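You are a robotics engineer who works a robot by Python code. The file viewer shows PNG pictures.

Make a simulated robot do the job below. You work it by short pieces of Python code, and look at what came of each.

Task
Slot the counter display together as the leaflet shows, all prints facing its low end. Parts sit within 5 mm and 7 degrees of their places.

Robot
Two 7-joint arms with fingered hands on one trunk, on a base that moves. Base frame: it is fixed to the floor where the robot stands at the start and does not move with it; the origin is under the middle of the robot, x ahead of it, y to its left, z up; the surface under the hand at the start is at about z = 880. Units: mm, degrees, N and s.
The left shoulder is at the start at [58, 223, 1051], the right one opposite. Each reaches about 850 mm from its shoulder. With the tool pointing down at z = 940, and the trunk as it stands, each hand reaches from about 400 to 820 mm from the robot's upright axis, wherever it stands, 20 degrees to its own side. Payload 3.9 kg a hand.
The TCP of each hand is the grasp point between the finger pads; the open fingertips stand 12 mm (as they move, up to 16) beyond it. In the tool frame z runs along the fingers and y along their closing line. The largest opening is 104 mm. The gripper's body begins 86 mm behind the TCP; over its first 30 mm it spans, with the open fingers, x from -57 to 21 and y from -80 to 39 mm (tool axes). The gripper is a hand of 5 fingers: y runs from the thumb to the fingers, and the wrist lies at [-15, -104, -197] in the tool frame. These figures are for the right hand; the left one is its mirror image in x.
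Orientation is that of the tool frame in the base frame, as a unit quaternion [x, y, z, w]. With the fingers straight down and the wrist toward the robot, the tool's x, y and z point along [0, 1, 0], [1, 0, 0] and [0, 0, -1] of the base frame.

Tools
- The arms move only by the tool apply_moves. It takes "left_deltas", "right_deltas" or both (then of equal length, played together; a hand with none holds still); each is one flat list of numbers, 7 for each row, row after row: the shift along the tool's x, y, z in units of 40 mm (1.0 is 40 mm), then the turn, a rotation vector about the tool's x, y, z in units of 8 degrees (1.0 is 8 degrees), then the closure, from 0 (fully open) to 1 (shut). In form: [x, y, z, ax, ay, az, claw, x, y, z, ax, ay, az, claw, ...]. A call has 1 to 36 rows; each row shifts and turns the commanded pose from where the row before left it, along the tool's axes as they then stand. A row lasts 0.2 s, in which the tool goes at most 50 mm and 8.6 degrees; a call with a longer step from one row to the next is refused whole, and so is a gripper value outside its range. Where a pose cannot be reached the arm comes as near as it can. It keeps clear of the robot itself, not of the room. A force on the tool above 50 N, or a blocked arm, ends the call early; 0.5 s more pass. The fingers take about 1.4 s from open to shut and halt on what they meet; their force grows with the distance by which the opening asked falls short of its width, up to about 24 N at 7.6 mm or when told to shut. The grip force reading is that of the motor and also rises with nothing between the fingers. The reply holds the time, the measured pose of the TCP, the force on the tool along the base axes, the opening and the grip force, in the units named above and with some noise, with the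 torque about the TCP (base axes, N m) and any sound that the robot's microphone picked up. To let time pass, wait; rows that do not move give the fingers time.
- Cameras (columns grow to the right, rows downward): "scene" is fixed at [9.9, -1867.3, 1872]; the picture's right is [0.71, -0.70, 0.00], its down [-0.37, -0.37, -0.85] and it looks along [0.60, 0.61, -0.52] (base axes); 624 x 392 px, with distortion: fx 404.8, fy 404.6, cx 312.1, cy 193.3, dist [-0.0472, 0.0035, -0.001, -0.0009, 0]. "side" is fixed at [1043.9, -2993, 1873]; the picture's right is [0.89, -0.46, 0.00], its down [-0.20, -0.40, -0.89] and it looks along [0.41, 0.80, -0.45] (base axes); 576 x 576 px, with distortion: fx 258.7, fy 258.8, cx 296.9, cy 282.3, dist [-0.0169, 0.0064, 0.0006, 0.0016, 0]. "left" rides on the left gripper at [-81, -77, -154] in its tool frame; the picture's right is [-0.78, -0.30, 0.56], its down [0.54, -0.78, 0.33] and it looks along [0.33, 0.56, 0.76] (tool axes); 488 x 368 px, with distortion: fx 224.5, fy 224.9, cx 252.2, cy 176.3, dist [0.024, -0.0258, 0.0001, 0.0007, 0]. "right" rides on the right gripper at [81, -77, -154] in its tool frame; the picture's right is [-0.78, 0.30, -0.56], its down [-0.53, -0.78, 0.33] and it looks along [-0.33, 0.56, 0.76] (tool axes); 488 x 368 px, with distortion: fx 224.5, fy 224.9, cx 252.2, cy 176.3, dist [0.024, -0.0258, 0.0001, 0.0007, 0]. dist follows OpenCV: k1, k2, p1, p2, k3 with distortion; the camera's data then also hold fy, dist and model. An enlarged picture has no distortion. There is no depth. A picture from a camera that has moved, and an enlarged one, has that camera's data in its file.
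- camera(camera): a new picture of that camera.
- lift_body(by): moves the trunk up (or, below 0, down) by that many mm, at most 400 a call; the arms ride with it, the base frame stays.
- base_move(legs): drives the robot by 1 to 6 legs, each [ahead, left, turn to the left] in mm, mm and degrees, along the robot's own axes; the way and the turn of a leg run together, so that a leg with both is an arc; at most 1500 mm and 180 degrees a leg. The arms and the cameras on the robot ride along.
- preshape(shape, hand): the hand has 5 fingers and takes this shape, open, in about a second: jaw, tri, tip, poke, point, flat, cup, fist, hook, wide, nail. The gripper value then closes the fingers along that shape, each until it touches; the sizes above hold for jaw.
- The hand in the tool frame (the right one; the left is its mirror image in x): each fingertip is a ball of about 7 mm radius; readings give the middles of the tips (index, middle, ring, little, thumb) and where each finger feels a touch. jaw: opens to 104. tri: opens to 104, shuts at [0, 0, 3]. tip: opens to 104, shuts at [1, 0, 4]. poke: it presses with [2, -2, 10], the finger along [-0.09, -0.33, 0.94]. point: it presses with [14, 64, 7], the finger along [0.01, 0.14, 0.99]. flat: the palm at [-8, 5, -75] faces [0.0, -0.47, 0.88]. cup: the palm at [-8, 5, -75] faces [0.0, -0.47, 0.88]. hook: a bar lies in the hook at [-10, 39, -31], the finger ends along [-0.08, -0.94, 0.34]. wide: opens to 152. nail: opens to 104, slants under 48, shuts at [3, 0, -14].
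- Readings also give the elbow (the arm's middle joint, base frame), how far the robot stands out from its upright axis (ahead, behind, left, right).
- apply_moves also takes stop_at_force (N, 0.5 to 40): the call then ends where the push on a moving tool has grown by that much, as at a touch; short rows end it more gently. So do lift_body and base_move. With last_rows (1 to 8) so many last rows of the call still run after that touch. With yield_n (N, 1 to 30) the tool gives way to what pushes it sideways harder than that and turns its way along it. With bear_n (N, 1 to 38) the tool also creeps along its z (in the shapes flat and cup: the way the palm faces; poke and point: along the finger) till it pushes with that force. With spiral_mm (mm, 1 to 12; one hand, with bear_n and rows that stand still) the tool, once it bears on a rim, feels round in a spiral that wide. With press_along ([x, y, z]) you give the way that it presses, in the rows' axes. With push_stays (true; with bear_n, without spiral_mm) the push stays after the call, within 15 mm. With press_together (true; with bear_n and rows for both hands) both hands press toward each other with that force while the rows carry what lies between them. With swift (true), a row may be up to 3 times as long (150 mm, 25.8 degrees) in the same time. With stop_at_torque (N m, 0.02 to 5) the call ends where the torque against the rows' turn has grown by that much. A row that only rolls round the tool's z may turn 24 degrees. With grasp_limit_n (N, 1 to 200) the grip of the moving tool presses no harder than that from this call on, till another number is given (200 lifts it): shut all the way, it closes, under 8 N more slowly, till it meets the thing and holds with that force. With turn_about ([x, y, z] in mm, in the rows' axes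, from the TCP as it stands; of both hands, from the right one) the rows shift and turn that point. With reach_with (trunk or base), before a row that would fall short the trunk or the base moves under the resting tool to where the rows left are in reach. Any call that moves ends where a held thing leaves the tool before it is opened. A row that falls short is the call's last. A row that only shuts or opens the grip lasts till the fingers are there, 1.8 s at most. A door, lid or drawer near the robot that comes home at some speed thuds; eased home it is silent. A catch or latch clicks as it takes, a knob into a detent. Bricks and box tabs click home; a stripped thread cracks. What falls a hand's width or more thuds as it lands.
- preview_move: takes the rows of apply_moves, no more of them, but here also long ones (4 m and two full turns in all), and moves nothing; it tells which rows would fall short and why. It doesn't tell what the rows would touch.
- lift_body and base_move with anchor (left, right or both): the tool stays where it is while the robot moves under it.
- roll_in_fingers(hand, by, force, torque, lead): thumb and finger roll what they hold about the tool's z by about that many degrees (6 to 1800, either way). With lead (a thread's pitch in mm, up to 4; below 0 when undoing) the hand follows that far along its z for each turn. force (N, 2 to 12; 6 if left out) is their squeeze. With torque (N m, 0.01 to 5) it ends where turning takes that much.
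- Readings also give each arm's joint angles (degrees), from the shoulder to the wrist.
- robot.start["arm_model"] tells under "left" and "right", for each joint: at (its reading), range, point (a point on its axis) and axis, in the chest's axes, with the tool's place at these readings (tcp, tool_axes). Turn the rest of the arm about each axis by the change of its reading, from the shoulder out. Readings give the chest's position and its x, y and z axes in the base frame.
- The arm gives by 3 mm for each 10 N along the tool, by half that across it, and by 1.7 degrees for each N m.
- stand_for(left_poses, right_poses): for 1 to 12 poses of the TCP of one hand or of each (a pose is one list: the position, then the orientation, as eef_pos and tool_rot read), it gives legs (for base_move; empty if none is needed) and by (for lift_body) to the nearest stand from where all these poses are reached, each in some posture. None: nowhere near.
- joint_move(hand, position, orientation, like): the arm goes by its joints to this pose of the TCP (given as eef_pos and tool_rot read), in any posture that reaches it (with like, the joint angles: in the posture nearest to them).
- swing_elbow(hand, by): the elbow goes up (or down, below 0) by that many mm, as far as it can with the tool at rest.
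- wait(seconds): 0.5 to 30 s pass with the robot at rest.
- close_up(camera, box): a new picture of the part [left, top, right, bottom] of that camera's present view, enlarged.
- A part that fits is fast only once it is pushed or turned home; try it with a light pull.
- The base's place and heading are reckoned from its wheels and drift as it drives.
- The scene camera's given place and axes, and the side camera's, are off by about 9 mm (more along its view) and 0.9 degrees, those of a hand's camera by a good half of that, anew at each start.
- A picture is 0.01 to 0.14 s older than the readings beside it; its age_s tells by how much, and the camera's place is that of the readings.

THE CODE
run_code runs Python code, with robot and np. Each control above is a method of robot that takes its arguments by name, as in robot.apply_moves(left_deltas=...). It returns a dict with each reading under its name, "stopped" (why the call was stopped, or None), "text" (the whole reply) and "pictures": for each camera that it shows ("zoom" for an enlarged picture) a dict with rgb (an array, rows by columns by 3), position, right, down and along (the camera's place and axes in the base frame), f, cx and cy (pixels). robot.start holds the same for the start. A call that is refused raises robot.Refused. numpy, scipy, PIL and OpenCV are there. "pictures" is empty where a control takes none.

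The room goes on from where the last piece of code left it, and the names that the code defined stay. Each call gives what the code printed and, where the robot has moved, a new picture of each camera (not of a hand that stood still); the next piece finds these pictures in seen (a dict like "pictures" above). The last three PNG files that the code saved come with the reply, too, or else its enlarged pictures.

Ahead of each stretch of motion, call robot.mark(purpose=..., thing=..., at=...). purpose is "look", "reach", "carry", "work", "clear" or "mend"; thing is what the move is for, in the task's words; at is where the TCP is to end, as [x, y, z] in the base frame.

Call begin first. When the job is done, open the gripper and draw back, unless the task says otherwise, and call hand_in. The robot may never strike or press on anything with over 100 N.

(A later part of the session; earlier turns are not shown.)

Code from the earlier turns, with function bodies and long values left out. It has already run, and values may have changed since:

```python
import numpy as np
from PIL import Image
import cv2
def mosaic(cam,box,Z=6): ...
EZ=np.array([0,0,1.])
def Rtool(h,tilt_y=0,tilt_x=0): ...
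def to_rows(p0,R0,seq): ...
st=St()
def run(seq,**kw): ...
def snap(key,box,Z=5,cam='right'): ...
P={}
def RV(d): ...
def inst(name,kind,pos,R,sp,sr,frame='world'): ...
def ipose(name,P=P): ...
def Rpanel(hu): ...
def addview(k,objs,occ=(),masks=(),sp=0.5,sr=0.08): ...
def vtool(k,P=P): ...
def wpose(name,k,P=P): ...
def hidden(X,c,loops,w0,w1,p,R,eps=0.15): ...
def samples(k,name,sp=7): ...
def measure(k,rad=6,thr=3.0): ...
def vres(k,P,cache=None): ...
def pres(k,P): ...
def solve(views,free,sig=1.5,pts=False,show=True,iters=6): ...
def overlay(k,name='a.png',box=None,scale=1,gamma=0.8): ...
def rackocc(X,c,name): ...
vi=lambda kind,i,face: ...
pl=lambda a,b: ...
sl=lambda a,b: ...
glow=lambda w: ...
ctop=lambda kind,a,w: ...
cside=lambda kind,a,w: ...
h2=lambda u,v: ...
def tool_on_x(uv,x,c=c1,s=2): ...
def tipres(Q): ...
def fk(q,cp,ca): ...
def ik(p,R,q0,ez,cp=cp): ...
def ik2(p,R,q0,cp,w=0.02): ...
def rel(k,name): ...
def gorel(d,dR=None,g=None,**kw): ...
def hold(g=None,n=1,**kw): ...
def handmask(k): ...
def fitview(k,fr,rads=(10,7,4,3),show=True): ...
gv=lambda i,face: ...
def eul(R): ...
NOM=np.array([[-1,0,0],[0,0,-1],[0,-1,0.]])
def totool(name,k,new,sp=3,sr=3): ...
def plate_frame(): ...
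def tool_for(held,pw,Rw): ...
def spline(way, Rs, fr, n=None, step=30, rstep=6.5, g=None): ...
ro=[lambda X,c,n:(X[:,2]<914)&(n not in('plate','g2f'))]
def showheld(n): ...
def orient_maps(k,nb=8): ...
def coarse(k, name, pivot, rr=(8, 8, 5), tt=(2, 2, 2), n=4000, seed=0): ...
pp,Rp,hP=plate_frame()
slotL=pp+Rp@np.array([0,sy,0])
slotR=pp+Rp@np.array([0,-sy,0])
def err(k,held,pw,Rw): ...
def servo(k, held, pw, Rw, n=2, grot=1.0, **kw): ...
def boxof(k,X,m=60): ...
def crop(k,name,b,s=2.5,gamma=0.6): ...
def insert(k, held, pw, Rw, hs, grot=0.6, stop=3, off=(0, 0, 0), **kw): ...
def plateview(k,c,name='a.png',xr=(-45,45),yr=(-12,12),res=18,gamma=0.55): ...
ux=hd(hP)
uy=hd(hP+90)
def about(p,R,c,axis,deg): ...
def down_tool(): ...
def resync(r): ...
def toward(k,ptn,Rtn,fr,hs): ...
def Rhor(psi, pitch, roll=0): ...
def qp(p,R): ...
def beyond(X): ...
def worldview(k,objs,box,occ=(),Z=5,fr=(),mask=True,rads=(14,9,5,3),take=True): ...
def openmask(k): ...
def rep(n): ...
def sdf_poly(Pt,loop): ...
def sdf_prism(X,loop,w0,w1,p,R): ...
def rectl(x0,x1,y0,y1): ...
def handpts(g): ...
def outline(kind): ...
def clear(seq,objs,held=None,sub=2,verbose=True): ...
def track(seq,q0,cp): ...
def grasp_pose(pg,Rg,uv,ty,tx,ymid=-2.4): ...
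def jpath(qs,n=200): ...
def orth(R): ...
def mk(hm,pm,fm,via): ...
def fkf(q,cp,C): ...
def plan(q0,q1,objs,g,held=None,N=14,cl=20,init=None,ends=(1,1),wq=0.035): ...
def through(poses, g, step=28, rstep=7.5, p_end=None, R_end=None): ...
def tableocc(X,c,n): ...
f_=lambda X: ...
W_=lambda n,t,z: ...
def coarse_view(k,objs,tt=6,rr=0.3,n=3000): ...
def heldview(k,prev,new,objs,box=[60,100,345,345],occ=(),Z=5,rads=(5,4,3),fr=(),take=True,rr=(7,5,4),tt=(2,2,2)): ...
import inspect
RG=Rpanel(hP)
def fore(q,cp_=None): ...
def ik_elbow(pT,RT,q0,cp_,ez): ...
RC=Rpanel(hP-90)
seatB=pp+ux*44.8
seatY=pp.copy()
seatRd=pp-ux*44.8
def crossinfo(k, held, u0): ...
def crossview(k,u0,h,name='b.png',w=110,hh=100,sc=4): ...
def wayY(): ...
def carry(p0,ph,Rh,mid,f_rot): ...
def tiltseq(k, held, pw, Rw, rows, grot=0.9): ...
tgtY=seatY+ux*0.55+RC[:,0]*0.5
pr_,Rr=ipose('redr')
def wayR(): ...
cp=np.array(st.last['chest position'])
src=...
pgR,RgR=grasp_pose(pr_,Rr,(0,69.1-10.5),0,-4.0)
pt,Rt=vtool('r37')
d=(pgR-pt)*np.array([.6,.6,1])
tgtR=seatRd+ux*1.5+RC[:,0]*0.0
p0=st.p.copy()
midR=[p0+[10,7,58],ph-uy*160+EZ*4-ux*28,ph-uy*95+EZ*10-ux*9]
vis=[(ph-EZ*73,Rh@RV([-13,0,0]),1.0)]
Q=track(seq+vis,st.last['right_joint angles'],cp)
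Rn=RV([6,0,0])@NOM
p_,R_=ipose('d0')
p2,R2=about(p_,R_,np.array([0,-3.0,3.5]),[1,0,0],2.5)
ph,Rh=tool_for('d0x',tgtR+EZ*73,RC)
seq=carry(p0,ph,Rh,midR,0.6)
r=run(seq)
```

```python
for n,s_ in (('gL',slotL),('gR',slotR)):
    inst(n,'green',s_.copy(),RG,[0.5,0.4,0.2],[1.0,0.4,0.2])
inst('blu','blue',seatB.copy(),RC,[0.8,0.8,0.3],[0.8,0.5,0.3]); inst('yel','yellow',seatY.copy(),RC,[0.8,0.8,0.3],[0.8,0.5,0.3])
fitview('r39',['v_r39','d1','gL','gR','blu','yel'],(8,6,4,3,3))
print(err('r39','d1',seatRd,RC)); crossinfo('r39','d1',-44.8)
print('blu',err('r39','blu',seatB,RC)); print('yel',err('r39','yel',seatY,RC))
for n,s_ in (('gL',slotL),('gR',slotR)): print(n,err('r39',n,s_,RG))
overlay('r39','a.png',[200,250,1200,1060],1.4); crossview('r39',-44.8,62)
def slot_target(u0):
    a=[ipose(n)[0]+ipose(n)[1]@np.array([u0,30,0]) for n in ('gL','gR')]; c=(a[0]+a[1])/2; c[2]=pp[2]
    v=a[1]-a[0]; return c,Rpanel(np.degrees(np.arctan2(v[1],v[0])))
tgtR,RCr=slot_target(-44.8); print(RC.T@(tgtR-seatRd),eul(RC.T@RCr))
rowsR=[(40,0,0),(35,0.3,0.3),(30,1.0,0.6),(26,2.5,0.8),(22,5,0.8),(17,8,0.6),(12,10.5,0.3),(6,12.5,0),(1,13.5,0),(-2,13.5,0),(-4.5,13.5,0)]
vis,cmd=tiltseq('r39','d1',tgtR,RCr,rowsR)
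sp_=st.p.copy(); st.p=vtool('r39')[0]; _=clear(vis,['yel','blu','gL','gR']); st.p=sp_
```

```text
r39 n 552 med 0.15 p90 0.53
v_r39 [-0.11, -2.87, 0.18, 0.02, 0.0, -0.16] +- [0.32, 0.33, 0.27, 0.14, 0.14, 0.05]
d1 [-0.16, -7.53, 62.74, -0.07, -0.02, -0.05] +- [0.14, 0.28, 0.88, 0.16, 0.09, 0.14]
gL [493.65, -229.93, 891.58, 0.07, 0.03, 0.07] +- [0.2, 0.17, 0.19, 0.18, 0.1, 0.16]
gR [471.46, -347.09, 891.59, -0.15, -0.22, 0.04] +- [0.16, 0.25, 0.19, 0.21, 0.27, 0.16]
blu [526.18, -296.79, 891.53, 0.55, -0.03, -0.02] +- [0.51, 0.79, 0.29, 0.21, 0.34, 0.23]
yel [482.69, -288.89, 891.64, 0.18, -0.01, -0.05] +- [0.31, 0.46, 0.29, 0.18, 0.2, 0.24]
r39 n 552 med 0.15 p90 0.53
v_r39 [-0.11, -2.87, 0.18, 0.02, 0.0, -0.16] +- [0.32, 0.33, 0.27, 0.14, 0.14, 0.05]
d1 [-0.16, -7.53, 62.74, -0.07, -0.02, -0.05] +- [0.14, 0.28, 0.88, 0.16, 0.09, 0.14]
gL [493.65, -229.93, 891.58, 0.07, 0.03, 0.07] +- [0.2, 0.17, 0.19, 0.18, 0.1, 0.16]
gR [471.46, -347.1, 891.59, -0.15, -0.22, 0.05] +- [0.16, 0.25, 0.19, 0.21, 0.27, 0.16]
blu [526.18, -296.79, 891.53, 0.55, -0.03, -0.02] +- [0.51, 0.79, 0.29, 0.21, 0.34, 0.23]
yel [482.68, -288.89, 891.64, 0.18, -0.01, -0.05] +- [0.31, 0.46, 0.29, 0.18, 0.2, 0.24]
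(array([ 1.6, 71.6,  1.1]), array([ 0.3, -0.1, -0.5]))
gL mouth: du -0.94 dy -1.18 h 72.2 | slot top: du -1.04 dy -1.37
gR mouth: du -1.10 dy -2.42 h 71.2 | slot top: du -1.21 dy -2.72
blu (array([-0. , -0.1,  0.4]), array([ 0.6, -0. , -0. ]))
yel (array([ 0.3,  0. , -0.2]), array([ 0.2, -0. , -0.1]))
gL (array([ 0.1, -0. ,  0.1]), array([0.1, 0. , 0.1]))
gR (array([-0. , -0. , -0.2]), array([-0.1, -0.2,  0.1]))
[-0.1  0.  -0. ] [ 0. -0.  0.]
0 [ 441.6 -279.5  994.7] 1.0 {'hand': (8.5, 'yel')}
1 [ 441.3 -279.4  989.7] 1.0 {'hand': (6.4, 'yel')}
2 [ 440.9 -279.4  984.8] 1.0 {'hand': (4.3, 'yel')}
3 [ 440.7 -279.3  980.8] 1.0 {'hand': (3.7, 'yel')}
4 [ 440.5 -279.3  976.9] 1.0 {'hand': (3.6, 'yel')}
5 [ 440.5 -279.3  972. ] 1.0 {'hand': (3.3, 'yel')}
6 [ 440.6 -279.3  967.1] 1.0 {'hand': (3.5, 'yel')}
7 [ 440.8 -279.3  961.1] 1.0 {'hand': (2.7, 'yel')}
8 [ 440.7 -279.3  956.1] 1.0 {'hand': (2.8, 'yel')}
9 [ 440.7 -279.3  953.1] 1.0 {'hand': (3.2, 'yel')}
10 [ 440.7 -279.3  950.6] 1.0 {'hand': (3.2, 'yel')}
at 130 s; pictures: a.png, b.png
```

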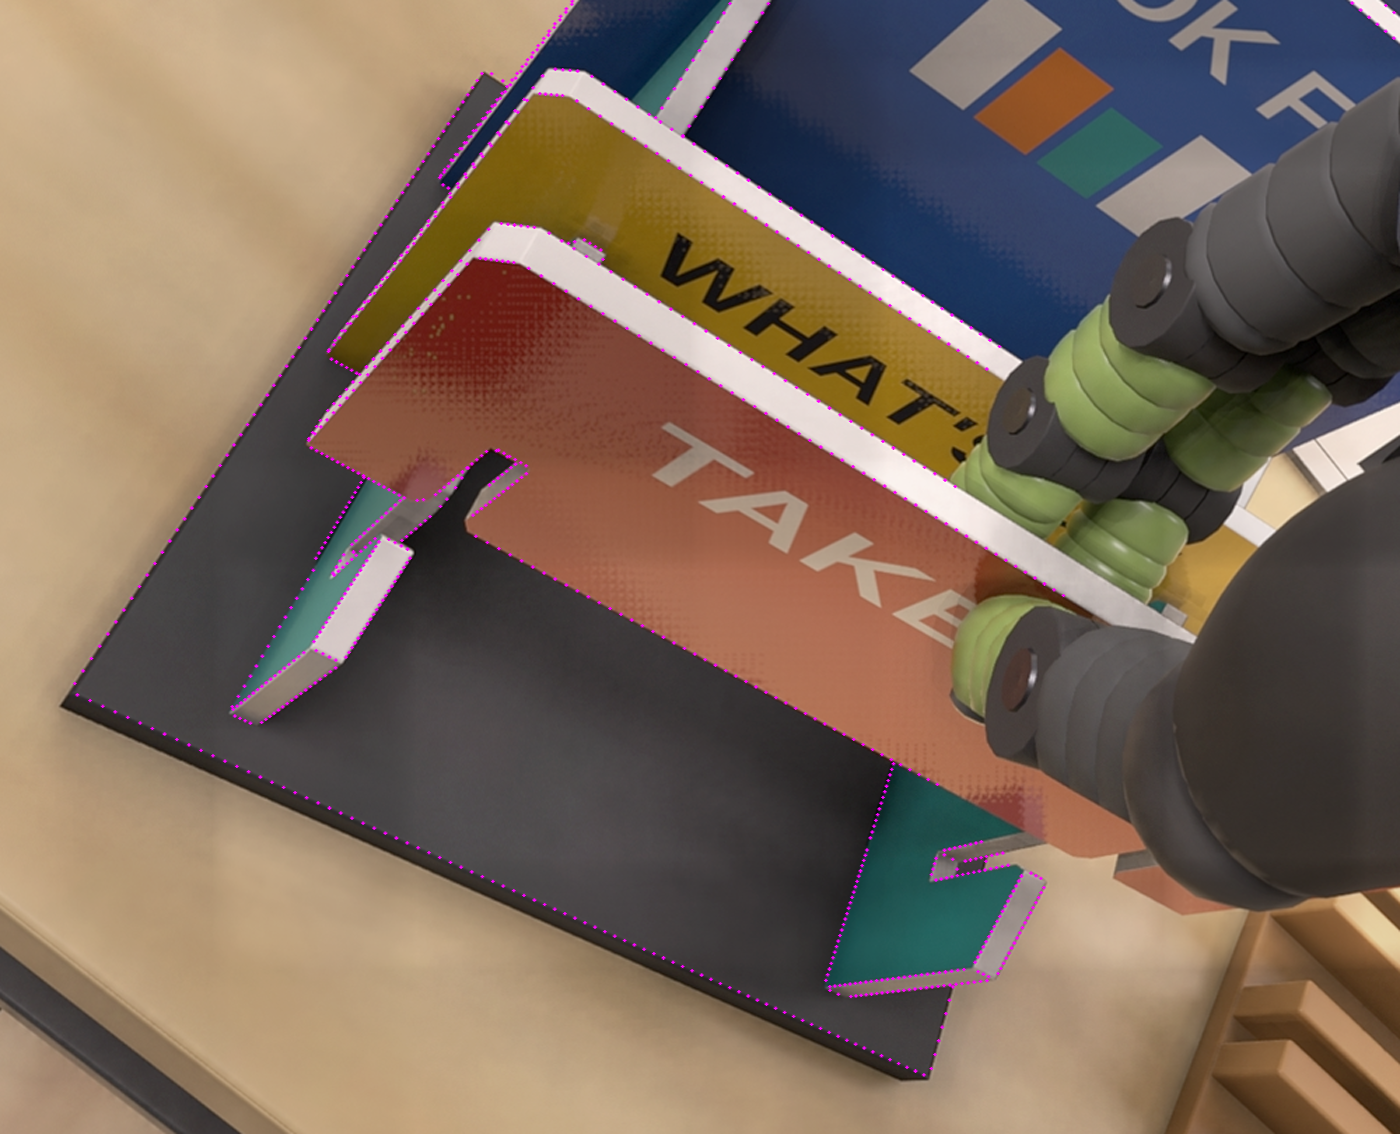

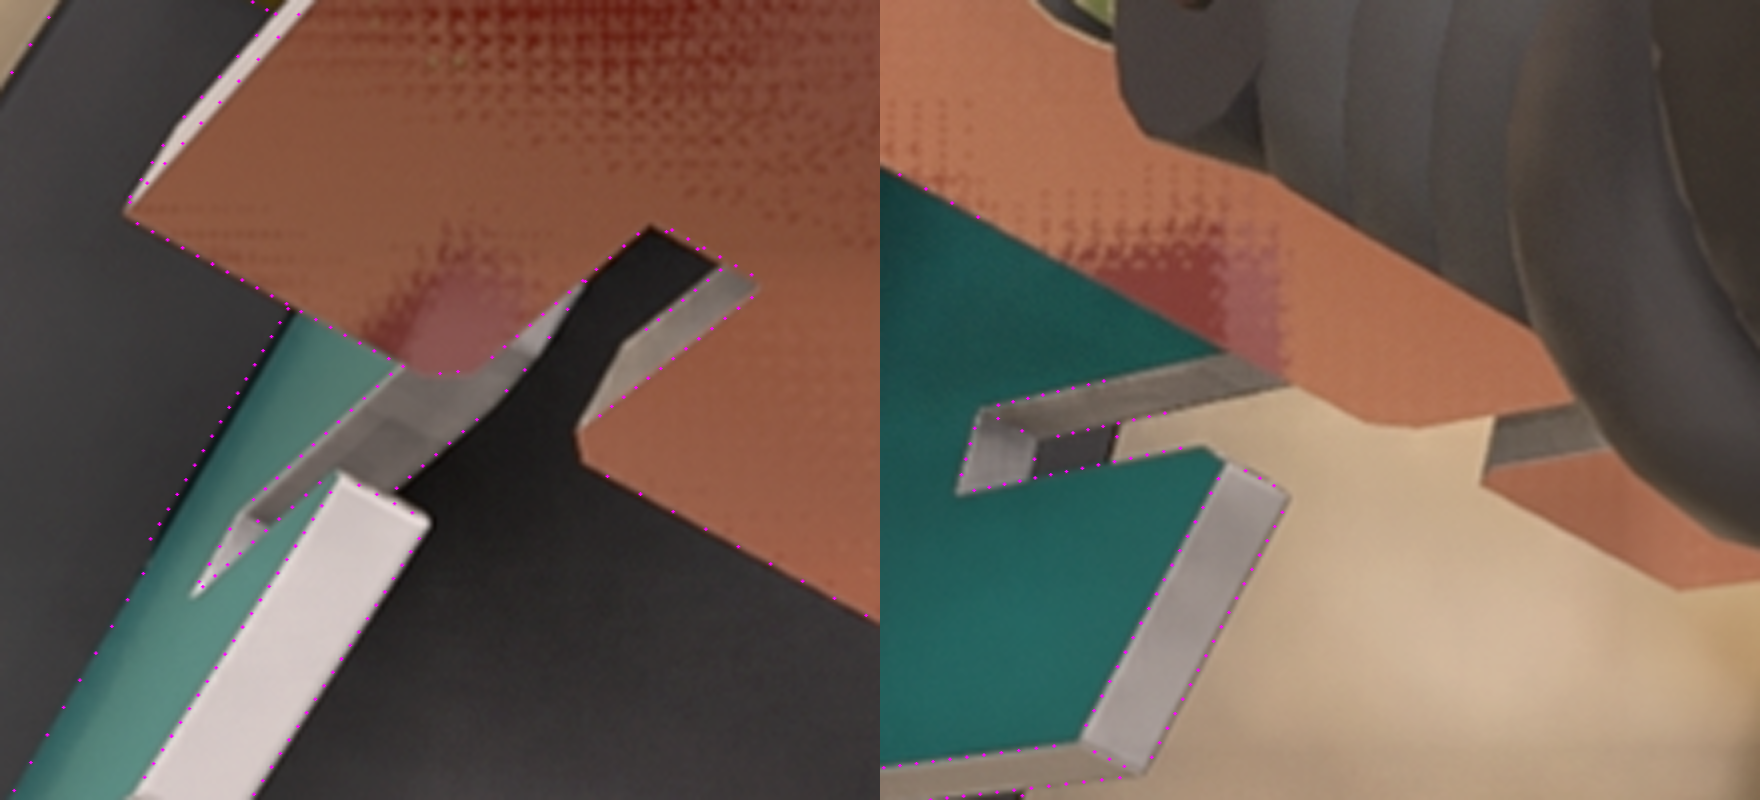

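```python
robot.mark(purpose='work',thing='red panel into the front slots',at=[float(x) for x in vis[-3][0]])
r=insert('r39','d1',tgtR,RCr,[69,66,62,57,50,43,39],grot=0.9,stop=2.5)
heldview('r40','d1','d2',['plate','gL','gR','blu','yel'],box=[70,90,370,335],rr=(4,3,3))
fitview('r40',['v_r40','d2','gL','gR','blu','yel'],(5,4,3),show=False)
print(err('r40','d2',seatRd,RC)); crossinfo('r40','d2',-44.8)
overlay('r40','a.png',None,0.8); crossview('r40',-44.8,48)
```

```text
first step [1.74, 1.95, -2.63] [-0.37, 0.32, 0.06]
t 132.1 stopped None | p [ 444.8 -275.7  991.9] cmd [ 444.6 -277.8  994.5] dR [-0.21, -0.15, -0.46] | F [0.4, 0.0, -0.4] T [0.0, 0.01, 0.02] | open 0.0 grip 8.7
coarse d2 0.14 [ 0.   0.   0.   0.  -0.1 -0. ]
coarse view 0.52 [-0.4 -2.5  0.4  0.1 -0.2 -0.1]
r40 n 536 med 0.22 p90 0.98
v_r40 [-0.31, -2.42, 0.37, 0.04, -0.06, -0.18] +- [0.08, 0.04, 0.04, 0.03, 0.05, 0.03]
d2 [-0.13, -7.46, 63.01, -0.06, 0.05, -0.14] +- [0.15, 0.29, 0.91, 0.16, 0.09, 0.14]
d2 TCP in panel [-1.26, 63.38, -2.78] turn in tool [4.25, 1.09, -0.77]
(array([-2. , 39.5, -0.1]), array([-0.1, -0.1, -0.1]))
gL mouth: du 0.19 dy 2.67 h 39.7 | slot top: du 0.28 dy 2.64
gR mouth: du 0.05 dy 1.89 h 39.3 | slot top: du 0.09 dy 1.85
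at 132 s; pictures: scene, right, side, a.png, b.png
```

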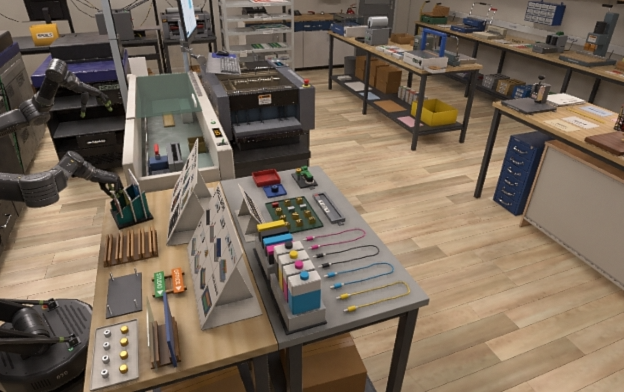

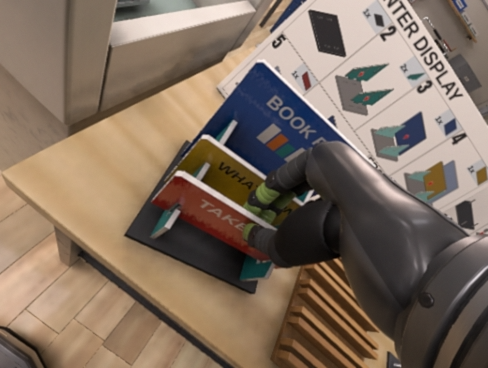

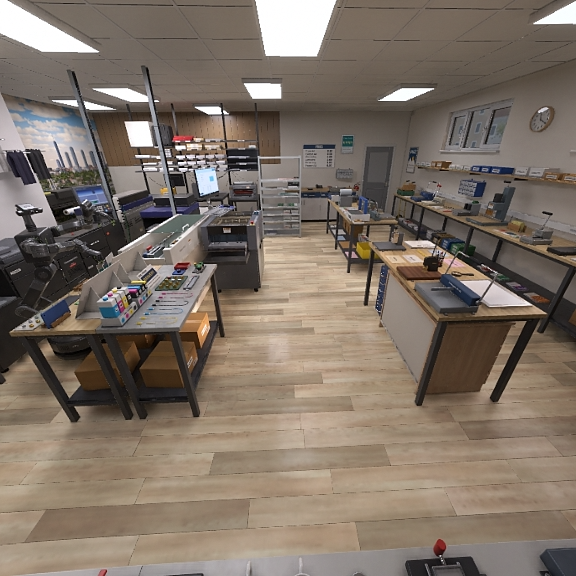

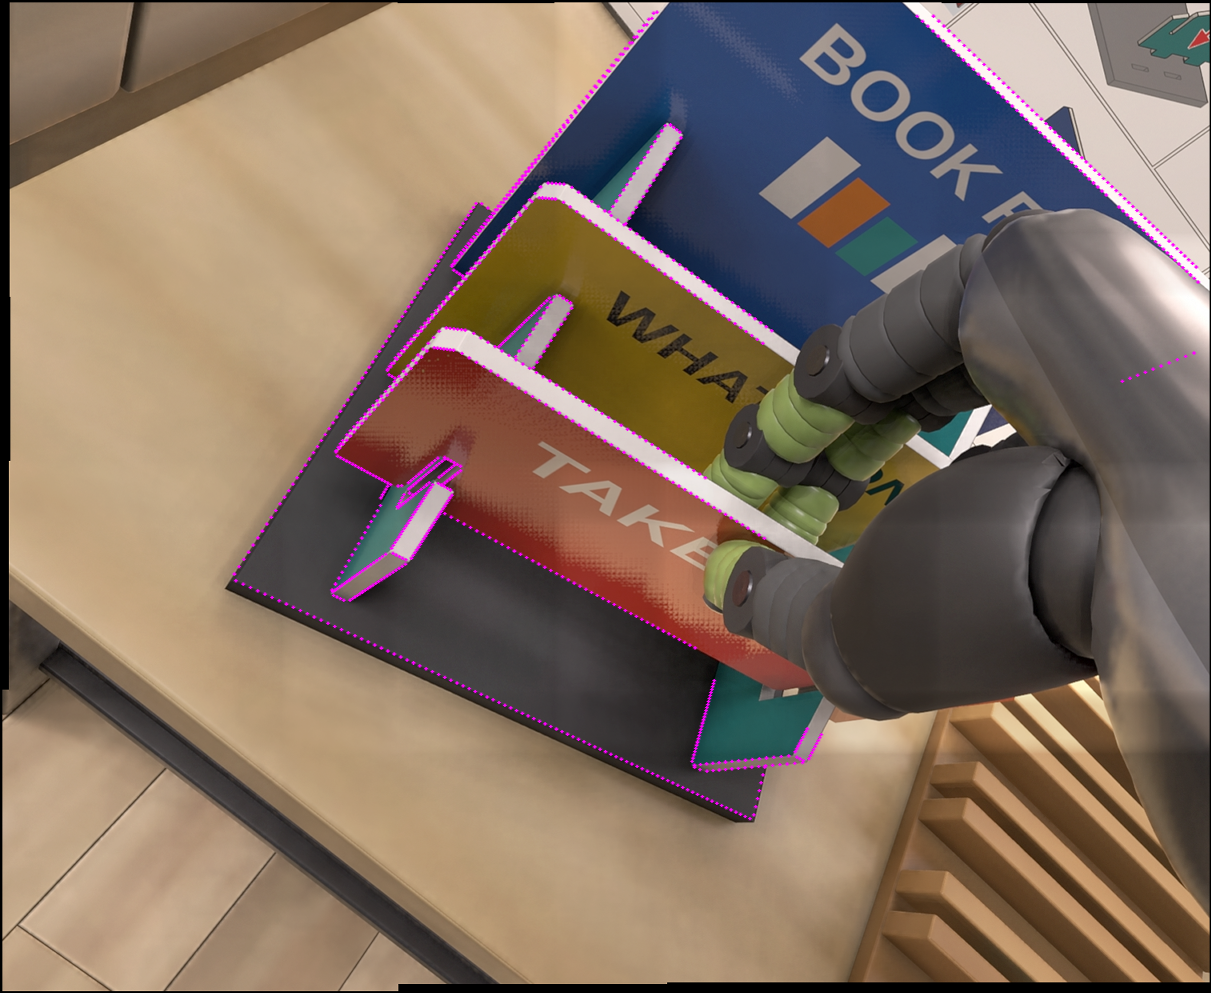

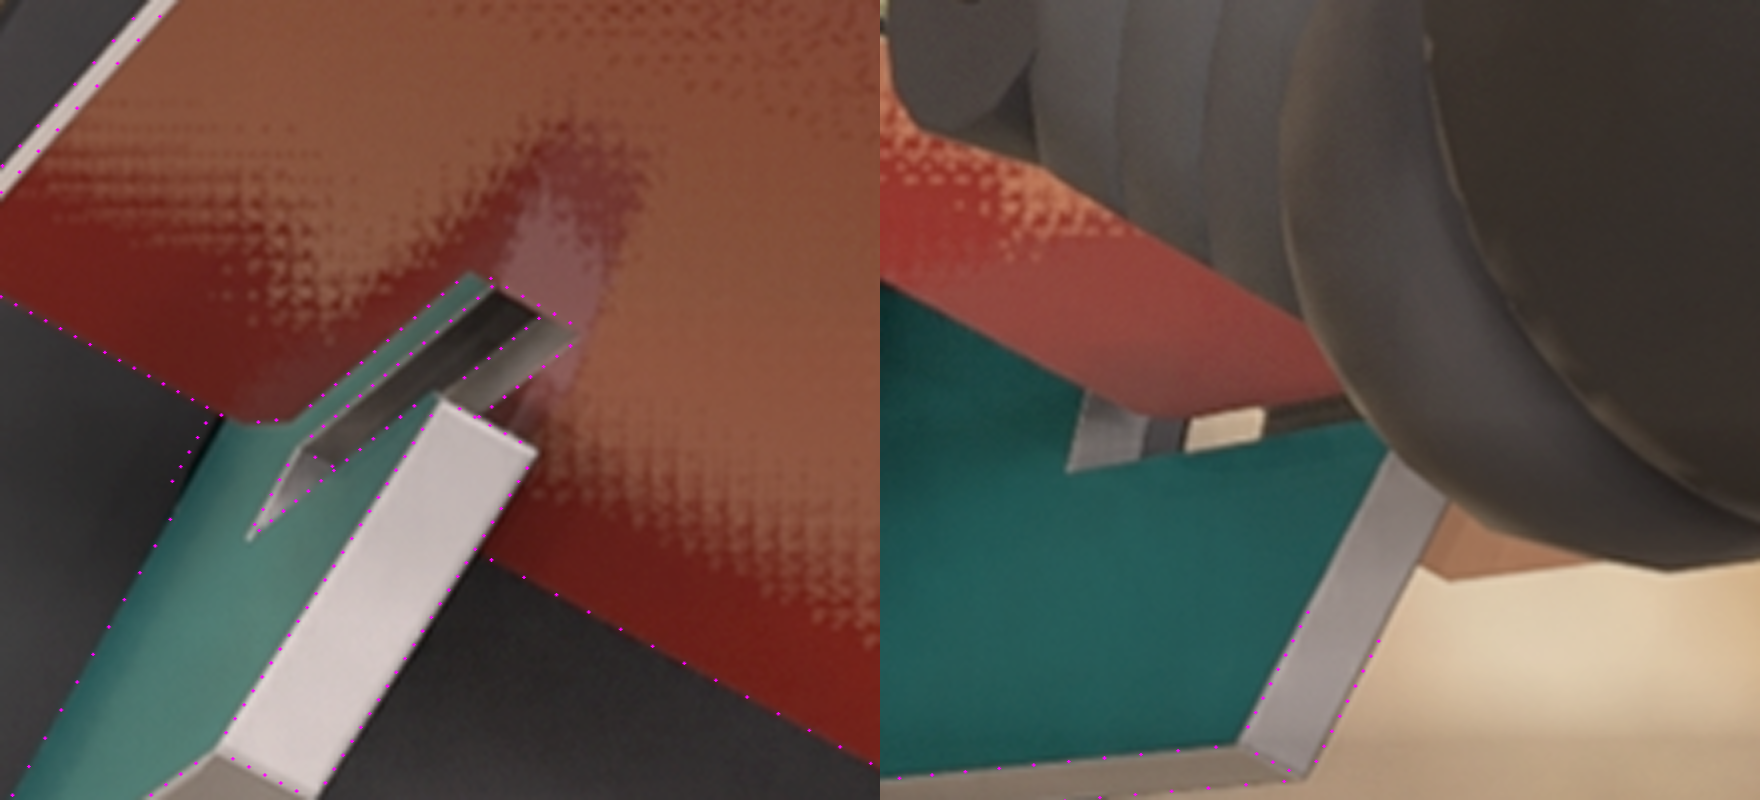

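```python
tgtR,RCr=slot_target(-44.8)
rowsR=[(38,0,0),(35.5,0.2,0.1),(32,0.6,0.3),(28.5,1.3,0.5),(25,2.8,0.7),(21,5.2,0.7),(16.5,8,0.5),(11.5,10.5,0.3),(6,12.5,0),(1,13.5,0),(-2,13.5,0),(-4.5,13.5,0)]
vis,cmd=tiltseq('r40','d2',tgtR-RC[:,0]*0.1,RCr,rowsR); print((cmd[0][0]-st.p).round(2))
r=run(cmd,stop_at_force=4)
if r['stopped']: resync(r)
print(r['right_touch'])
snap('r41',[70,60,380,345],5)
inst('red','red',tgtR,RCr,[1.5,1.5,8],[1.5,1.5,1.5])
addview('r41',['plate','gL','gR','yel'],['red','blu'],[handmask('r41')],sp=2,sr=0.2)
coarse_view('r41',['plate','gL','gR','yel']); fitview('r41',['v_r41'],(5,4,3))
overlay('r41','a.png',None,0.75)
m=mosaic('scene',[90,160,175,240],6); Image.fromarray(cv2.resize(m['rgb'],None,fx=2,fy=2,interpolation=cv2.INTER_CUBIC)).save('c.png')
print(vtool('r41')[0],vis[-3][0])
```

```text
[-0.6 -2.  -1.5]
t 135.2 stopped stopped in row 12 (right hand): the force on the tool changed by as much as was asked; the commanded pose now lies on the row's line, as far along as the tool got | p [ 441.9 -278.9  954.6] cmd [ 443.1 -279.6  951. ] dR [0.12, 0.04, -0.19] | F [-0.3, 0.3, 1.4] T [0.01, 0.08, 0.0] | open 0.0 grip 8.6
[[9.3, 1.2, 3.0], [-6.8, 1.5, 2.7], None, None, [1.7, -4.8, 3.3]]
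coarse view 0.85 [-1.1 -3.1  1.6  0.2 -0.   0.1]
r41 n 337 med 0.22 p90 0.9
v_r41 [-1.36, -2.99, 1.82, 0.06, 0.07, -0.07] +- [0.09, 0.04, 0.06, 0.04, 0.08, 0.03]
[ 439.9 -280.6  955.5] [ 440.5 -279.5  956.4]
at 135 s; pictures: scene, right, side, a.png, c.png
```

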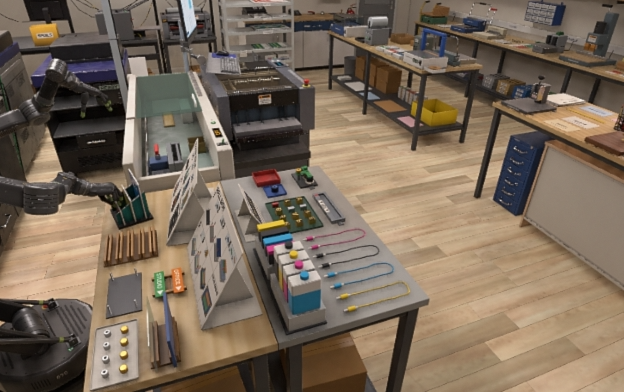

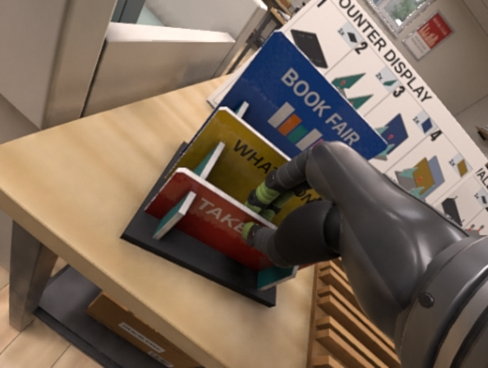

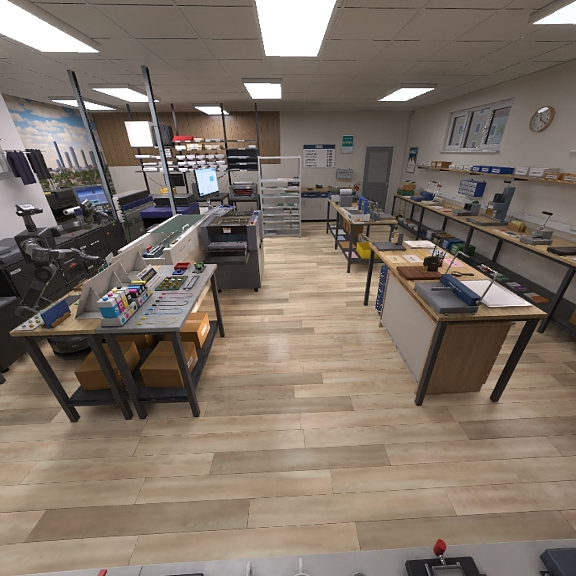

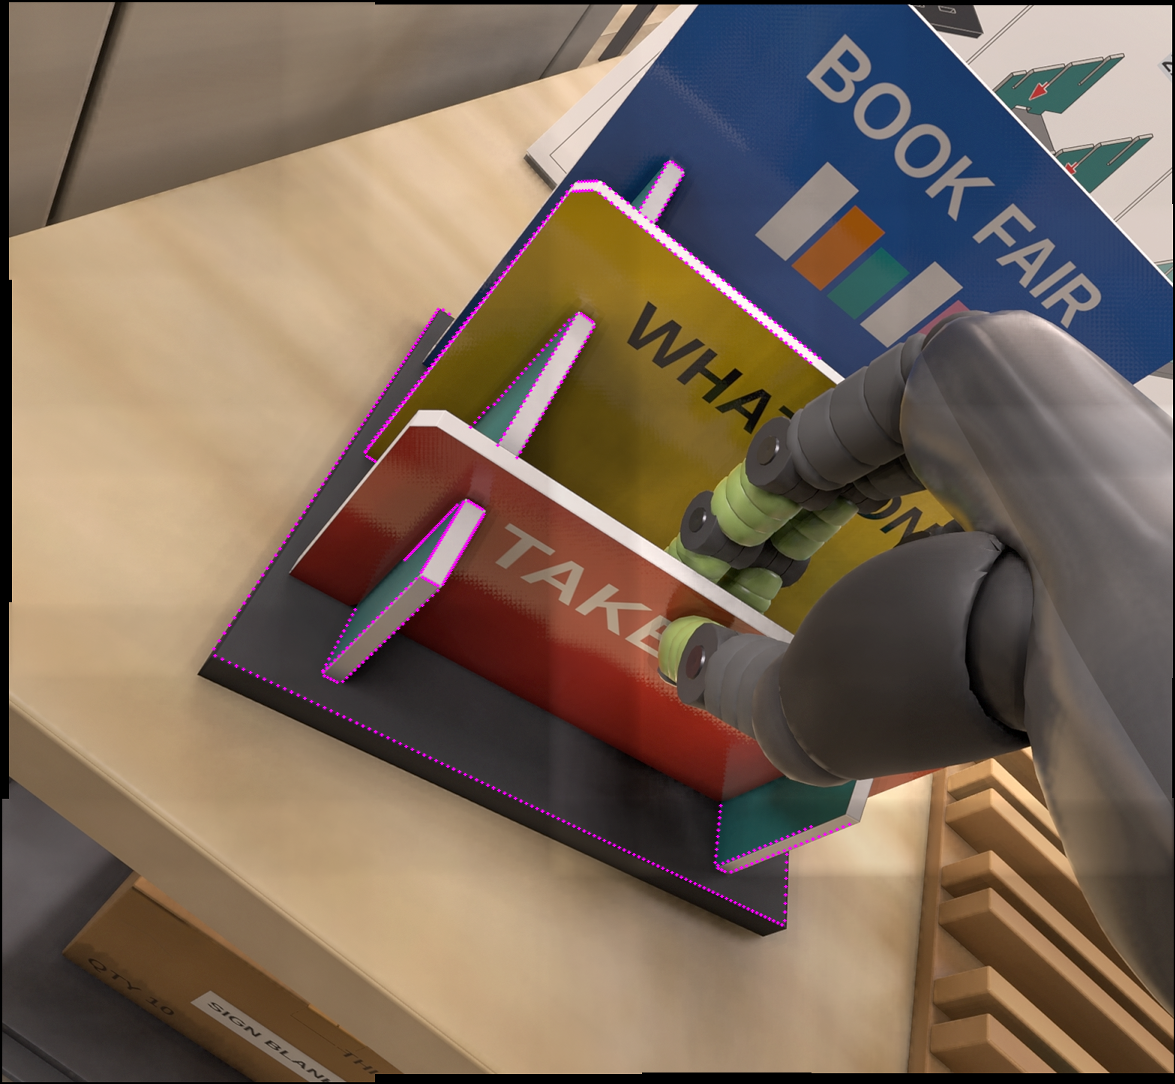

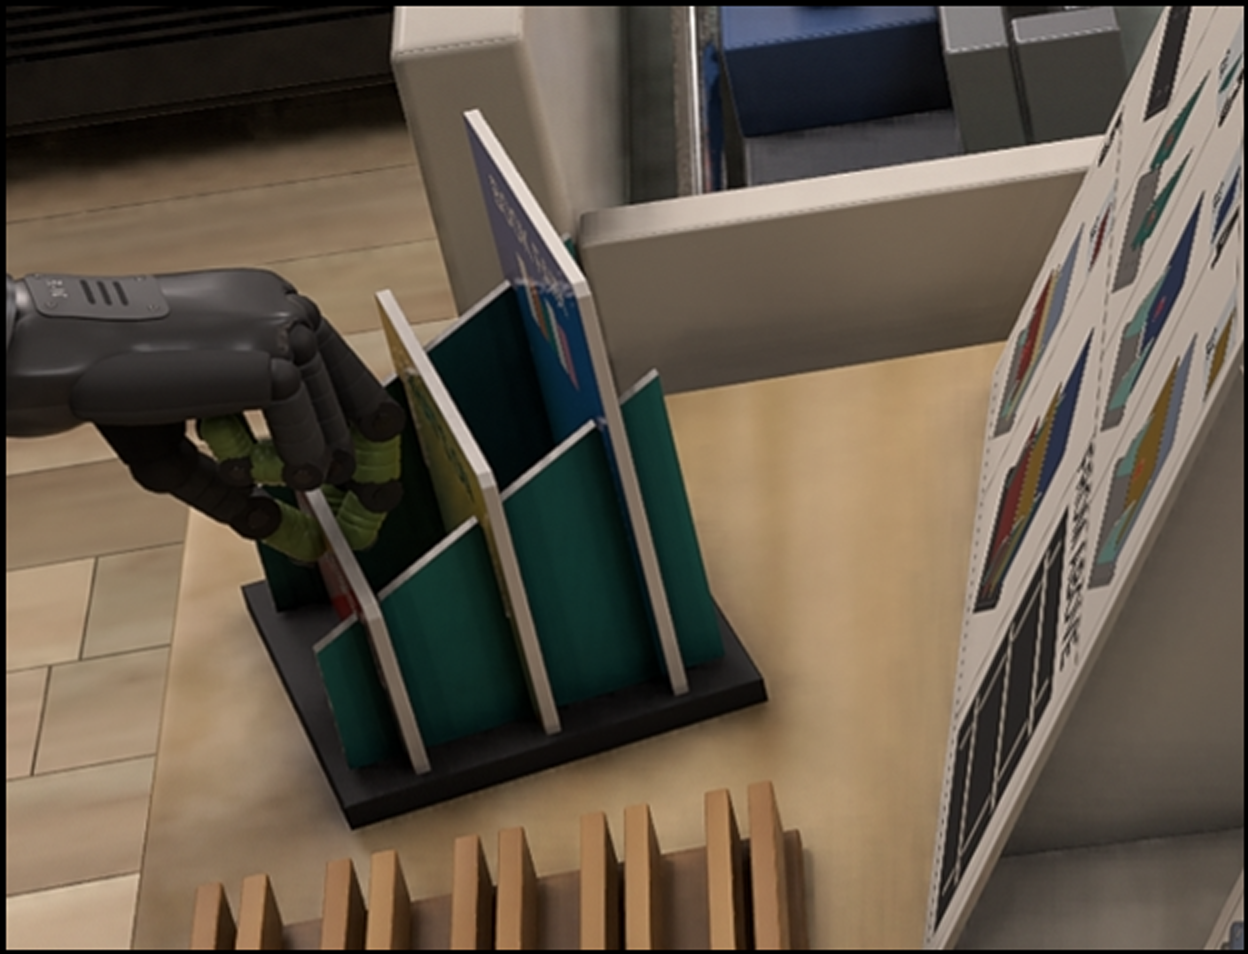

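```python
def wayOut():
    p0=st.p.copy(); end=np.array([392,-322,1095.]); Re=Rtool(hP,0,-14)
    way=[p0-ux*4+EZ*30,p0-ux*14+EZ*62-uy*5,end]
    seq=spline(way,[st.R,Re],[0,1.0],step=26,rstep=6.0,g=([0,0.25,1],[0.86,0.7,0.0]))
    return [(p0-ux*2+EZ*5,st.R,0.875),(p0-ux*2.8+EZ*17,st.R,0.875),(p0-ux*4+EZ*30,st.R,0.87)]+seq
g0=st.g; st.g=0.875; seq=wayOut()
off=vtool('r41')[0]-st.p; print(off)
sp_=st.p.copy(); st.p=st.p+off; _=clear([(a+off,b,c) for a,b,c in seq],['gL','gR','blu','yel','red']); st.p=sp_
pv=robot.preview_move(right_deltas=to_rows(st.p,st.R,seq)); print(pv['text']); st.g=g0
cp=np.array(st.last['chest position']); ca=st.last['chest axes']
Q=track(seq,st.last['right_joint angles'],cp); print(Q[[0,-1]].round(0))
```

```text
[-2.  -1.7  0.9]
0 [ 437.9 -280.3  960.5] 0.88 {'hand': (2.0, 'red')}
1 [ 437.2 -280.1  972.5] 0.88 {'hand': (3.4, 'red')}
2 [ 436.  -279.9  985.5] 0.87 {'hand': (9.1, 'red')}
3 [ 432.7 -280.3  995.9] 0.81 {'hand': (14.8, 'yel')}
4 [ 426.1 -282.6 1015.2] 0.71 {'hand': (23.3, 'yel')}
5 [ 417.6 -287.7 1037.1] 0.53 {'hand': (36.1, 'yel')}
6 [ 408.8 -296.4 1057.7] 0.35 {'hand': (54.0, 'yel')}
7 [ 399.9 -308.2 1076.8] 0.18 {'hand': (62.7, 'blu')}
8 [ 393.2 -318.5 1090.1] 0.06 {'hand': (68.2, 'blu')}
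9 [ 390.  -323.7 1095.9] 0.0 {'hand': (72.1, 'blu')}
every row is in reach
right fingertips at the last pose, as now bent (base frame): [[400.0, -314.0, 1092.0], [398.0, -330.0, 1091.0], [368.0, -342.0, 1157.0], [363.0, -353.0, 1162.0], [383.0, -319.0, 1089.0]]
[[  97.   68. -117.  135.   18.  -73.   97.]
 [ 110.   85.  -94.  141.   55.  -78.   70.]]
at 135 s; pictures: scene, side
```

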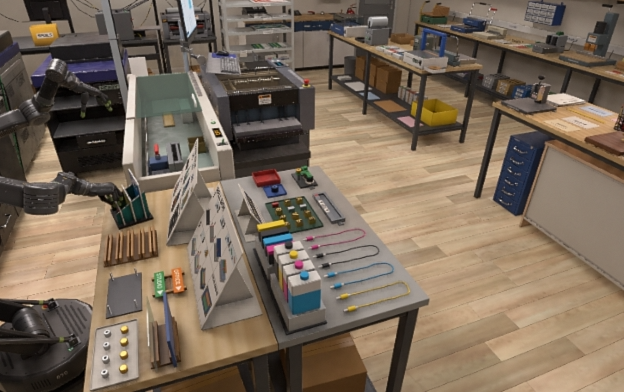

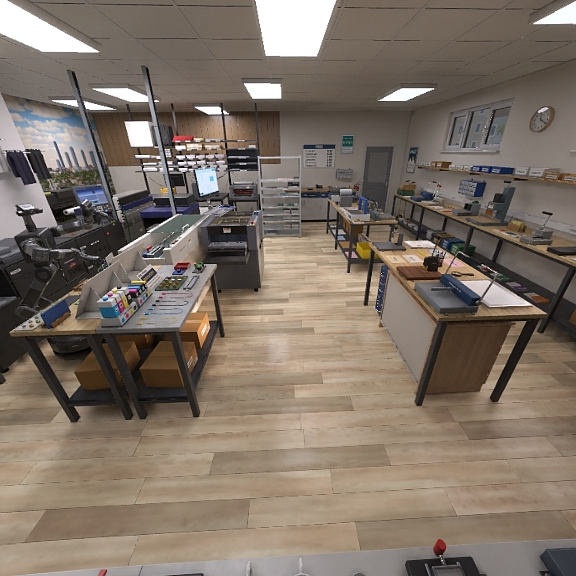

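```python
def wayOut():
    p0=st.p.copy(); end=np.array([385,-375,1125.]); Re=Rtool(hP,0,-14)
    way=[p0-ux*4+EZ*30,p0-ux*13+EZ*64-uy*8,end]
    seq=spline(way,[st.R,Re],[0,1.0],step=28,rstep=6.0,g=([0,0.2,0.85,1],[0.86,0.7,0.0,0.0]))
    return [(p0-ux*2+EZ*5,st.R,0.875),(p0-ux*2.8+EZ*17,st.R,0.875),(p0-ux*4+EZ*30,st.R,0.87)]+seq
seq=wayOut(); pv=robot.preview_move(right_deltas=to_rows(st.p,st.R,seq)); print(pv['text'][:80])
assert pv['text'].startswith('every row is in reach')
robot.mark(purpose='clear',thing='red panel',at=[385.,-375.,1125.])
r=hold(0.875); print(r.get('right_touch'))
r=run(seq)
snap('r42',[20,90,300,320],5)
for n,s_ in (('gL',slotL),('gR',slotR)): inst(n,'green',s_.copy(),RG,[2,2,4],[2,2,2])
for n,k_,s_ in (('blu','blue',seatB),('yel','yellow',seatY),('red','red',seatRd)): inst(n,k_,s_+EZ*0.05,RC,[2,2,4],[2,2,2])
objs=['plate','gL','gR','blu','yel','red']
addview('r42',objs,[],[],sp=2,sr=0.2)
coarse_view('r42',objs); fitview('r42',['v_r42'],(5,4,3),show=False); fitview('r42',['v_r42']+objs[1:],(5,4,3))
for n,s_,R_ in (('gL',slotL,RG),('gR',slotR,RG),('blu',seatB,RC),('yel',seatY,RC),('red',seatRd,RC)): print(n,err('r42',n,s_,R_))
overlay('r42','a.png',None,1.0)
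m=mosaic('scene',[90,160,175,280],6); Image.fromarray(cv2.resize(m['rgb'],None,fx=1.5,fy=1.5,interpolation=cv2.INTER_CUBIC)).save('c.png')
```

```text
every row is in reach
right fingertips at the last pose, as now bent (base frame
t 136.8 stopped None | p [ 441.9 -280.3  954.7] cmd [ 441.9 -278.9  954.6] dR [0.0, 0.0, 0.0] | F [0.1, 0.0, -0.1] T [0.0, 0.0, 0.0] | open 13.2 grip 0.1
None
t 139.4 stopped None | p [ 384.6 -375.2 1126.2] cmd [ 385. -375. 1125.] dR [-0.42, -0.08, 0.08] | F [-0.7, 0.0, 0.0] T [0.02, -0.01, -0.01] | open 97.0 grip 0.0
coarse view 0.99 [-2.1 -2.2  0.5  0.1 -0.1  0. ]
r42 n 651 med 0.12 p90 0.34
v_r42 [-0.88, -1.24, -1.13, -0.03, 0.03, -0.17] +- [0.7, 0.77, 0.51, 0.16, 0.18, 0.07]
gL [493.39, -229.76, 890.6, -0.19, 0.05, -0.39] +- [1.15, 0.4, 0.79, 0.43, 0.12, 0.77]
gR [471.13, -346.59, 891.11, 0.07, 0.02, -0.03] +- [1.21, 0.66, 1.1, 0.37, 0.14, 0.96]
blu [528.1, -296.66, 888.87, 0.09, -0.01, -0.01] +- [0.77, 0.25, 0.58, 0.39, 0.2, 0.21]
yel [483.97, -288.38, 889.07, -0.07, -0.21, 0.07] +- [0.4, 0.16, 0.58, 0.36, 0.14, 0.21]
red [439.83, -279.87, 890.02, -0.06, -0.26, 0.06] +- [0.34, 0.15, 0.64, 0.43, 0.15, 0.29]
gL (array([-0.2, -1. ,  0. ]), array([-0.2,  0.1, -0.4]))
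gR (array([-0.4, -0.5, -0.7]), array([ 0.1,  0. , -0. ]))
blu (array([-0.5, -2.8, -1.5]), array([ 0.1, -0. , -0. ]))
yel (array([-0.4, -2.6, -1.4]), array([-0.1, -0.2,  0.1]))
red (array([-0.6, -1.6, -1.2]), array([-0.1, -0.3,  0.1]))
at 144 s; pictures: scene, right, side, a.png, c.png
```

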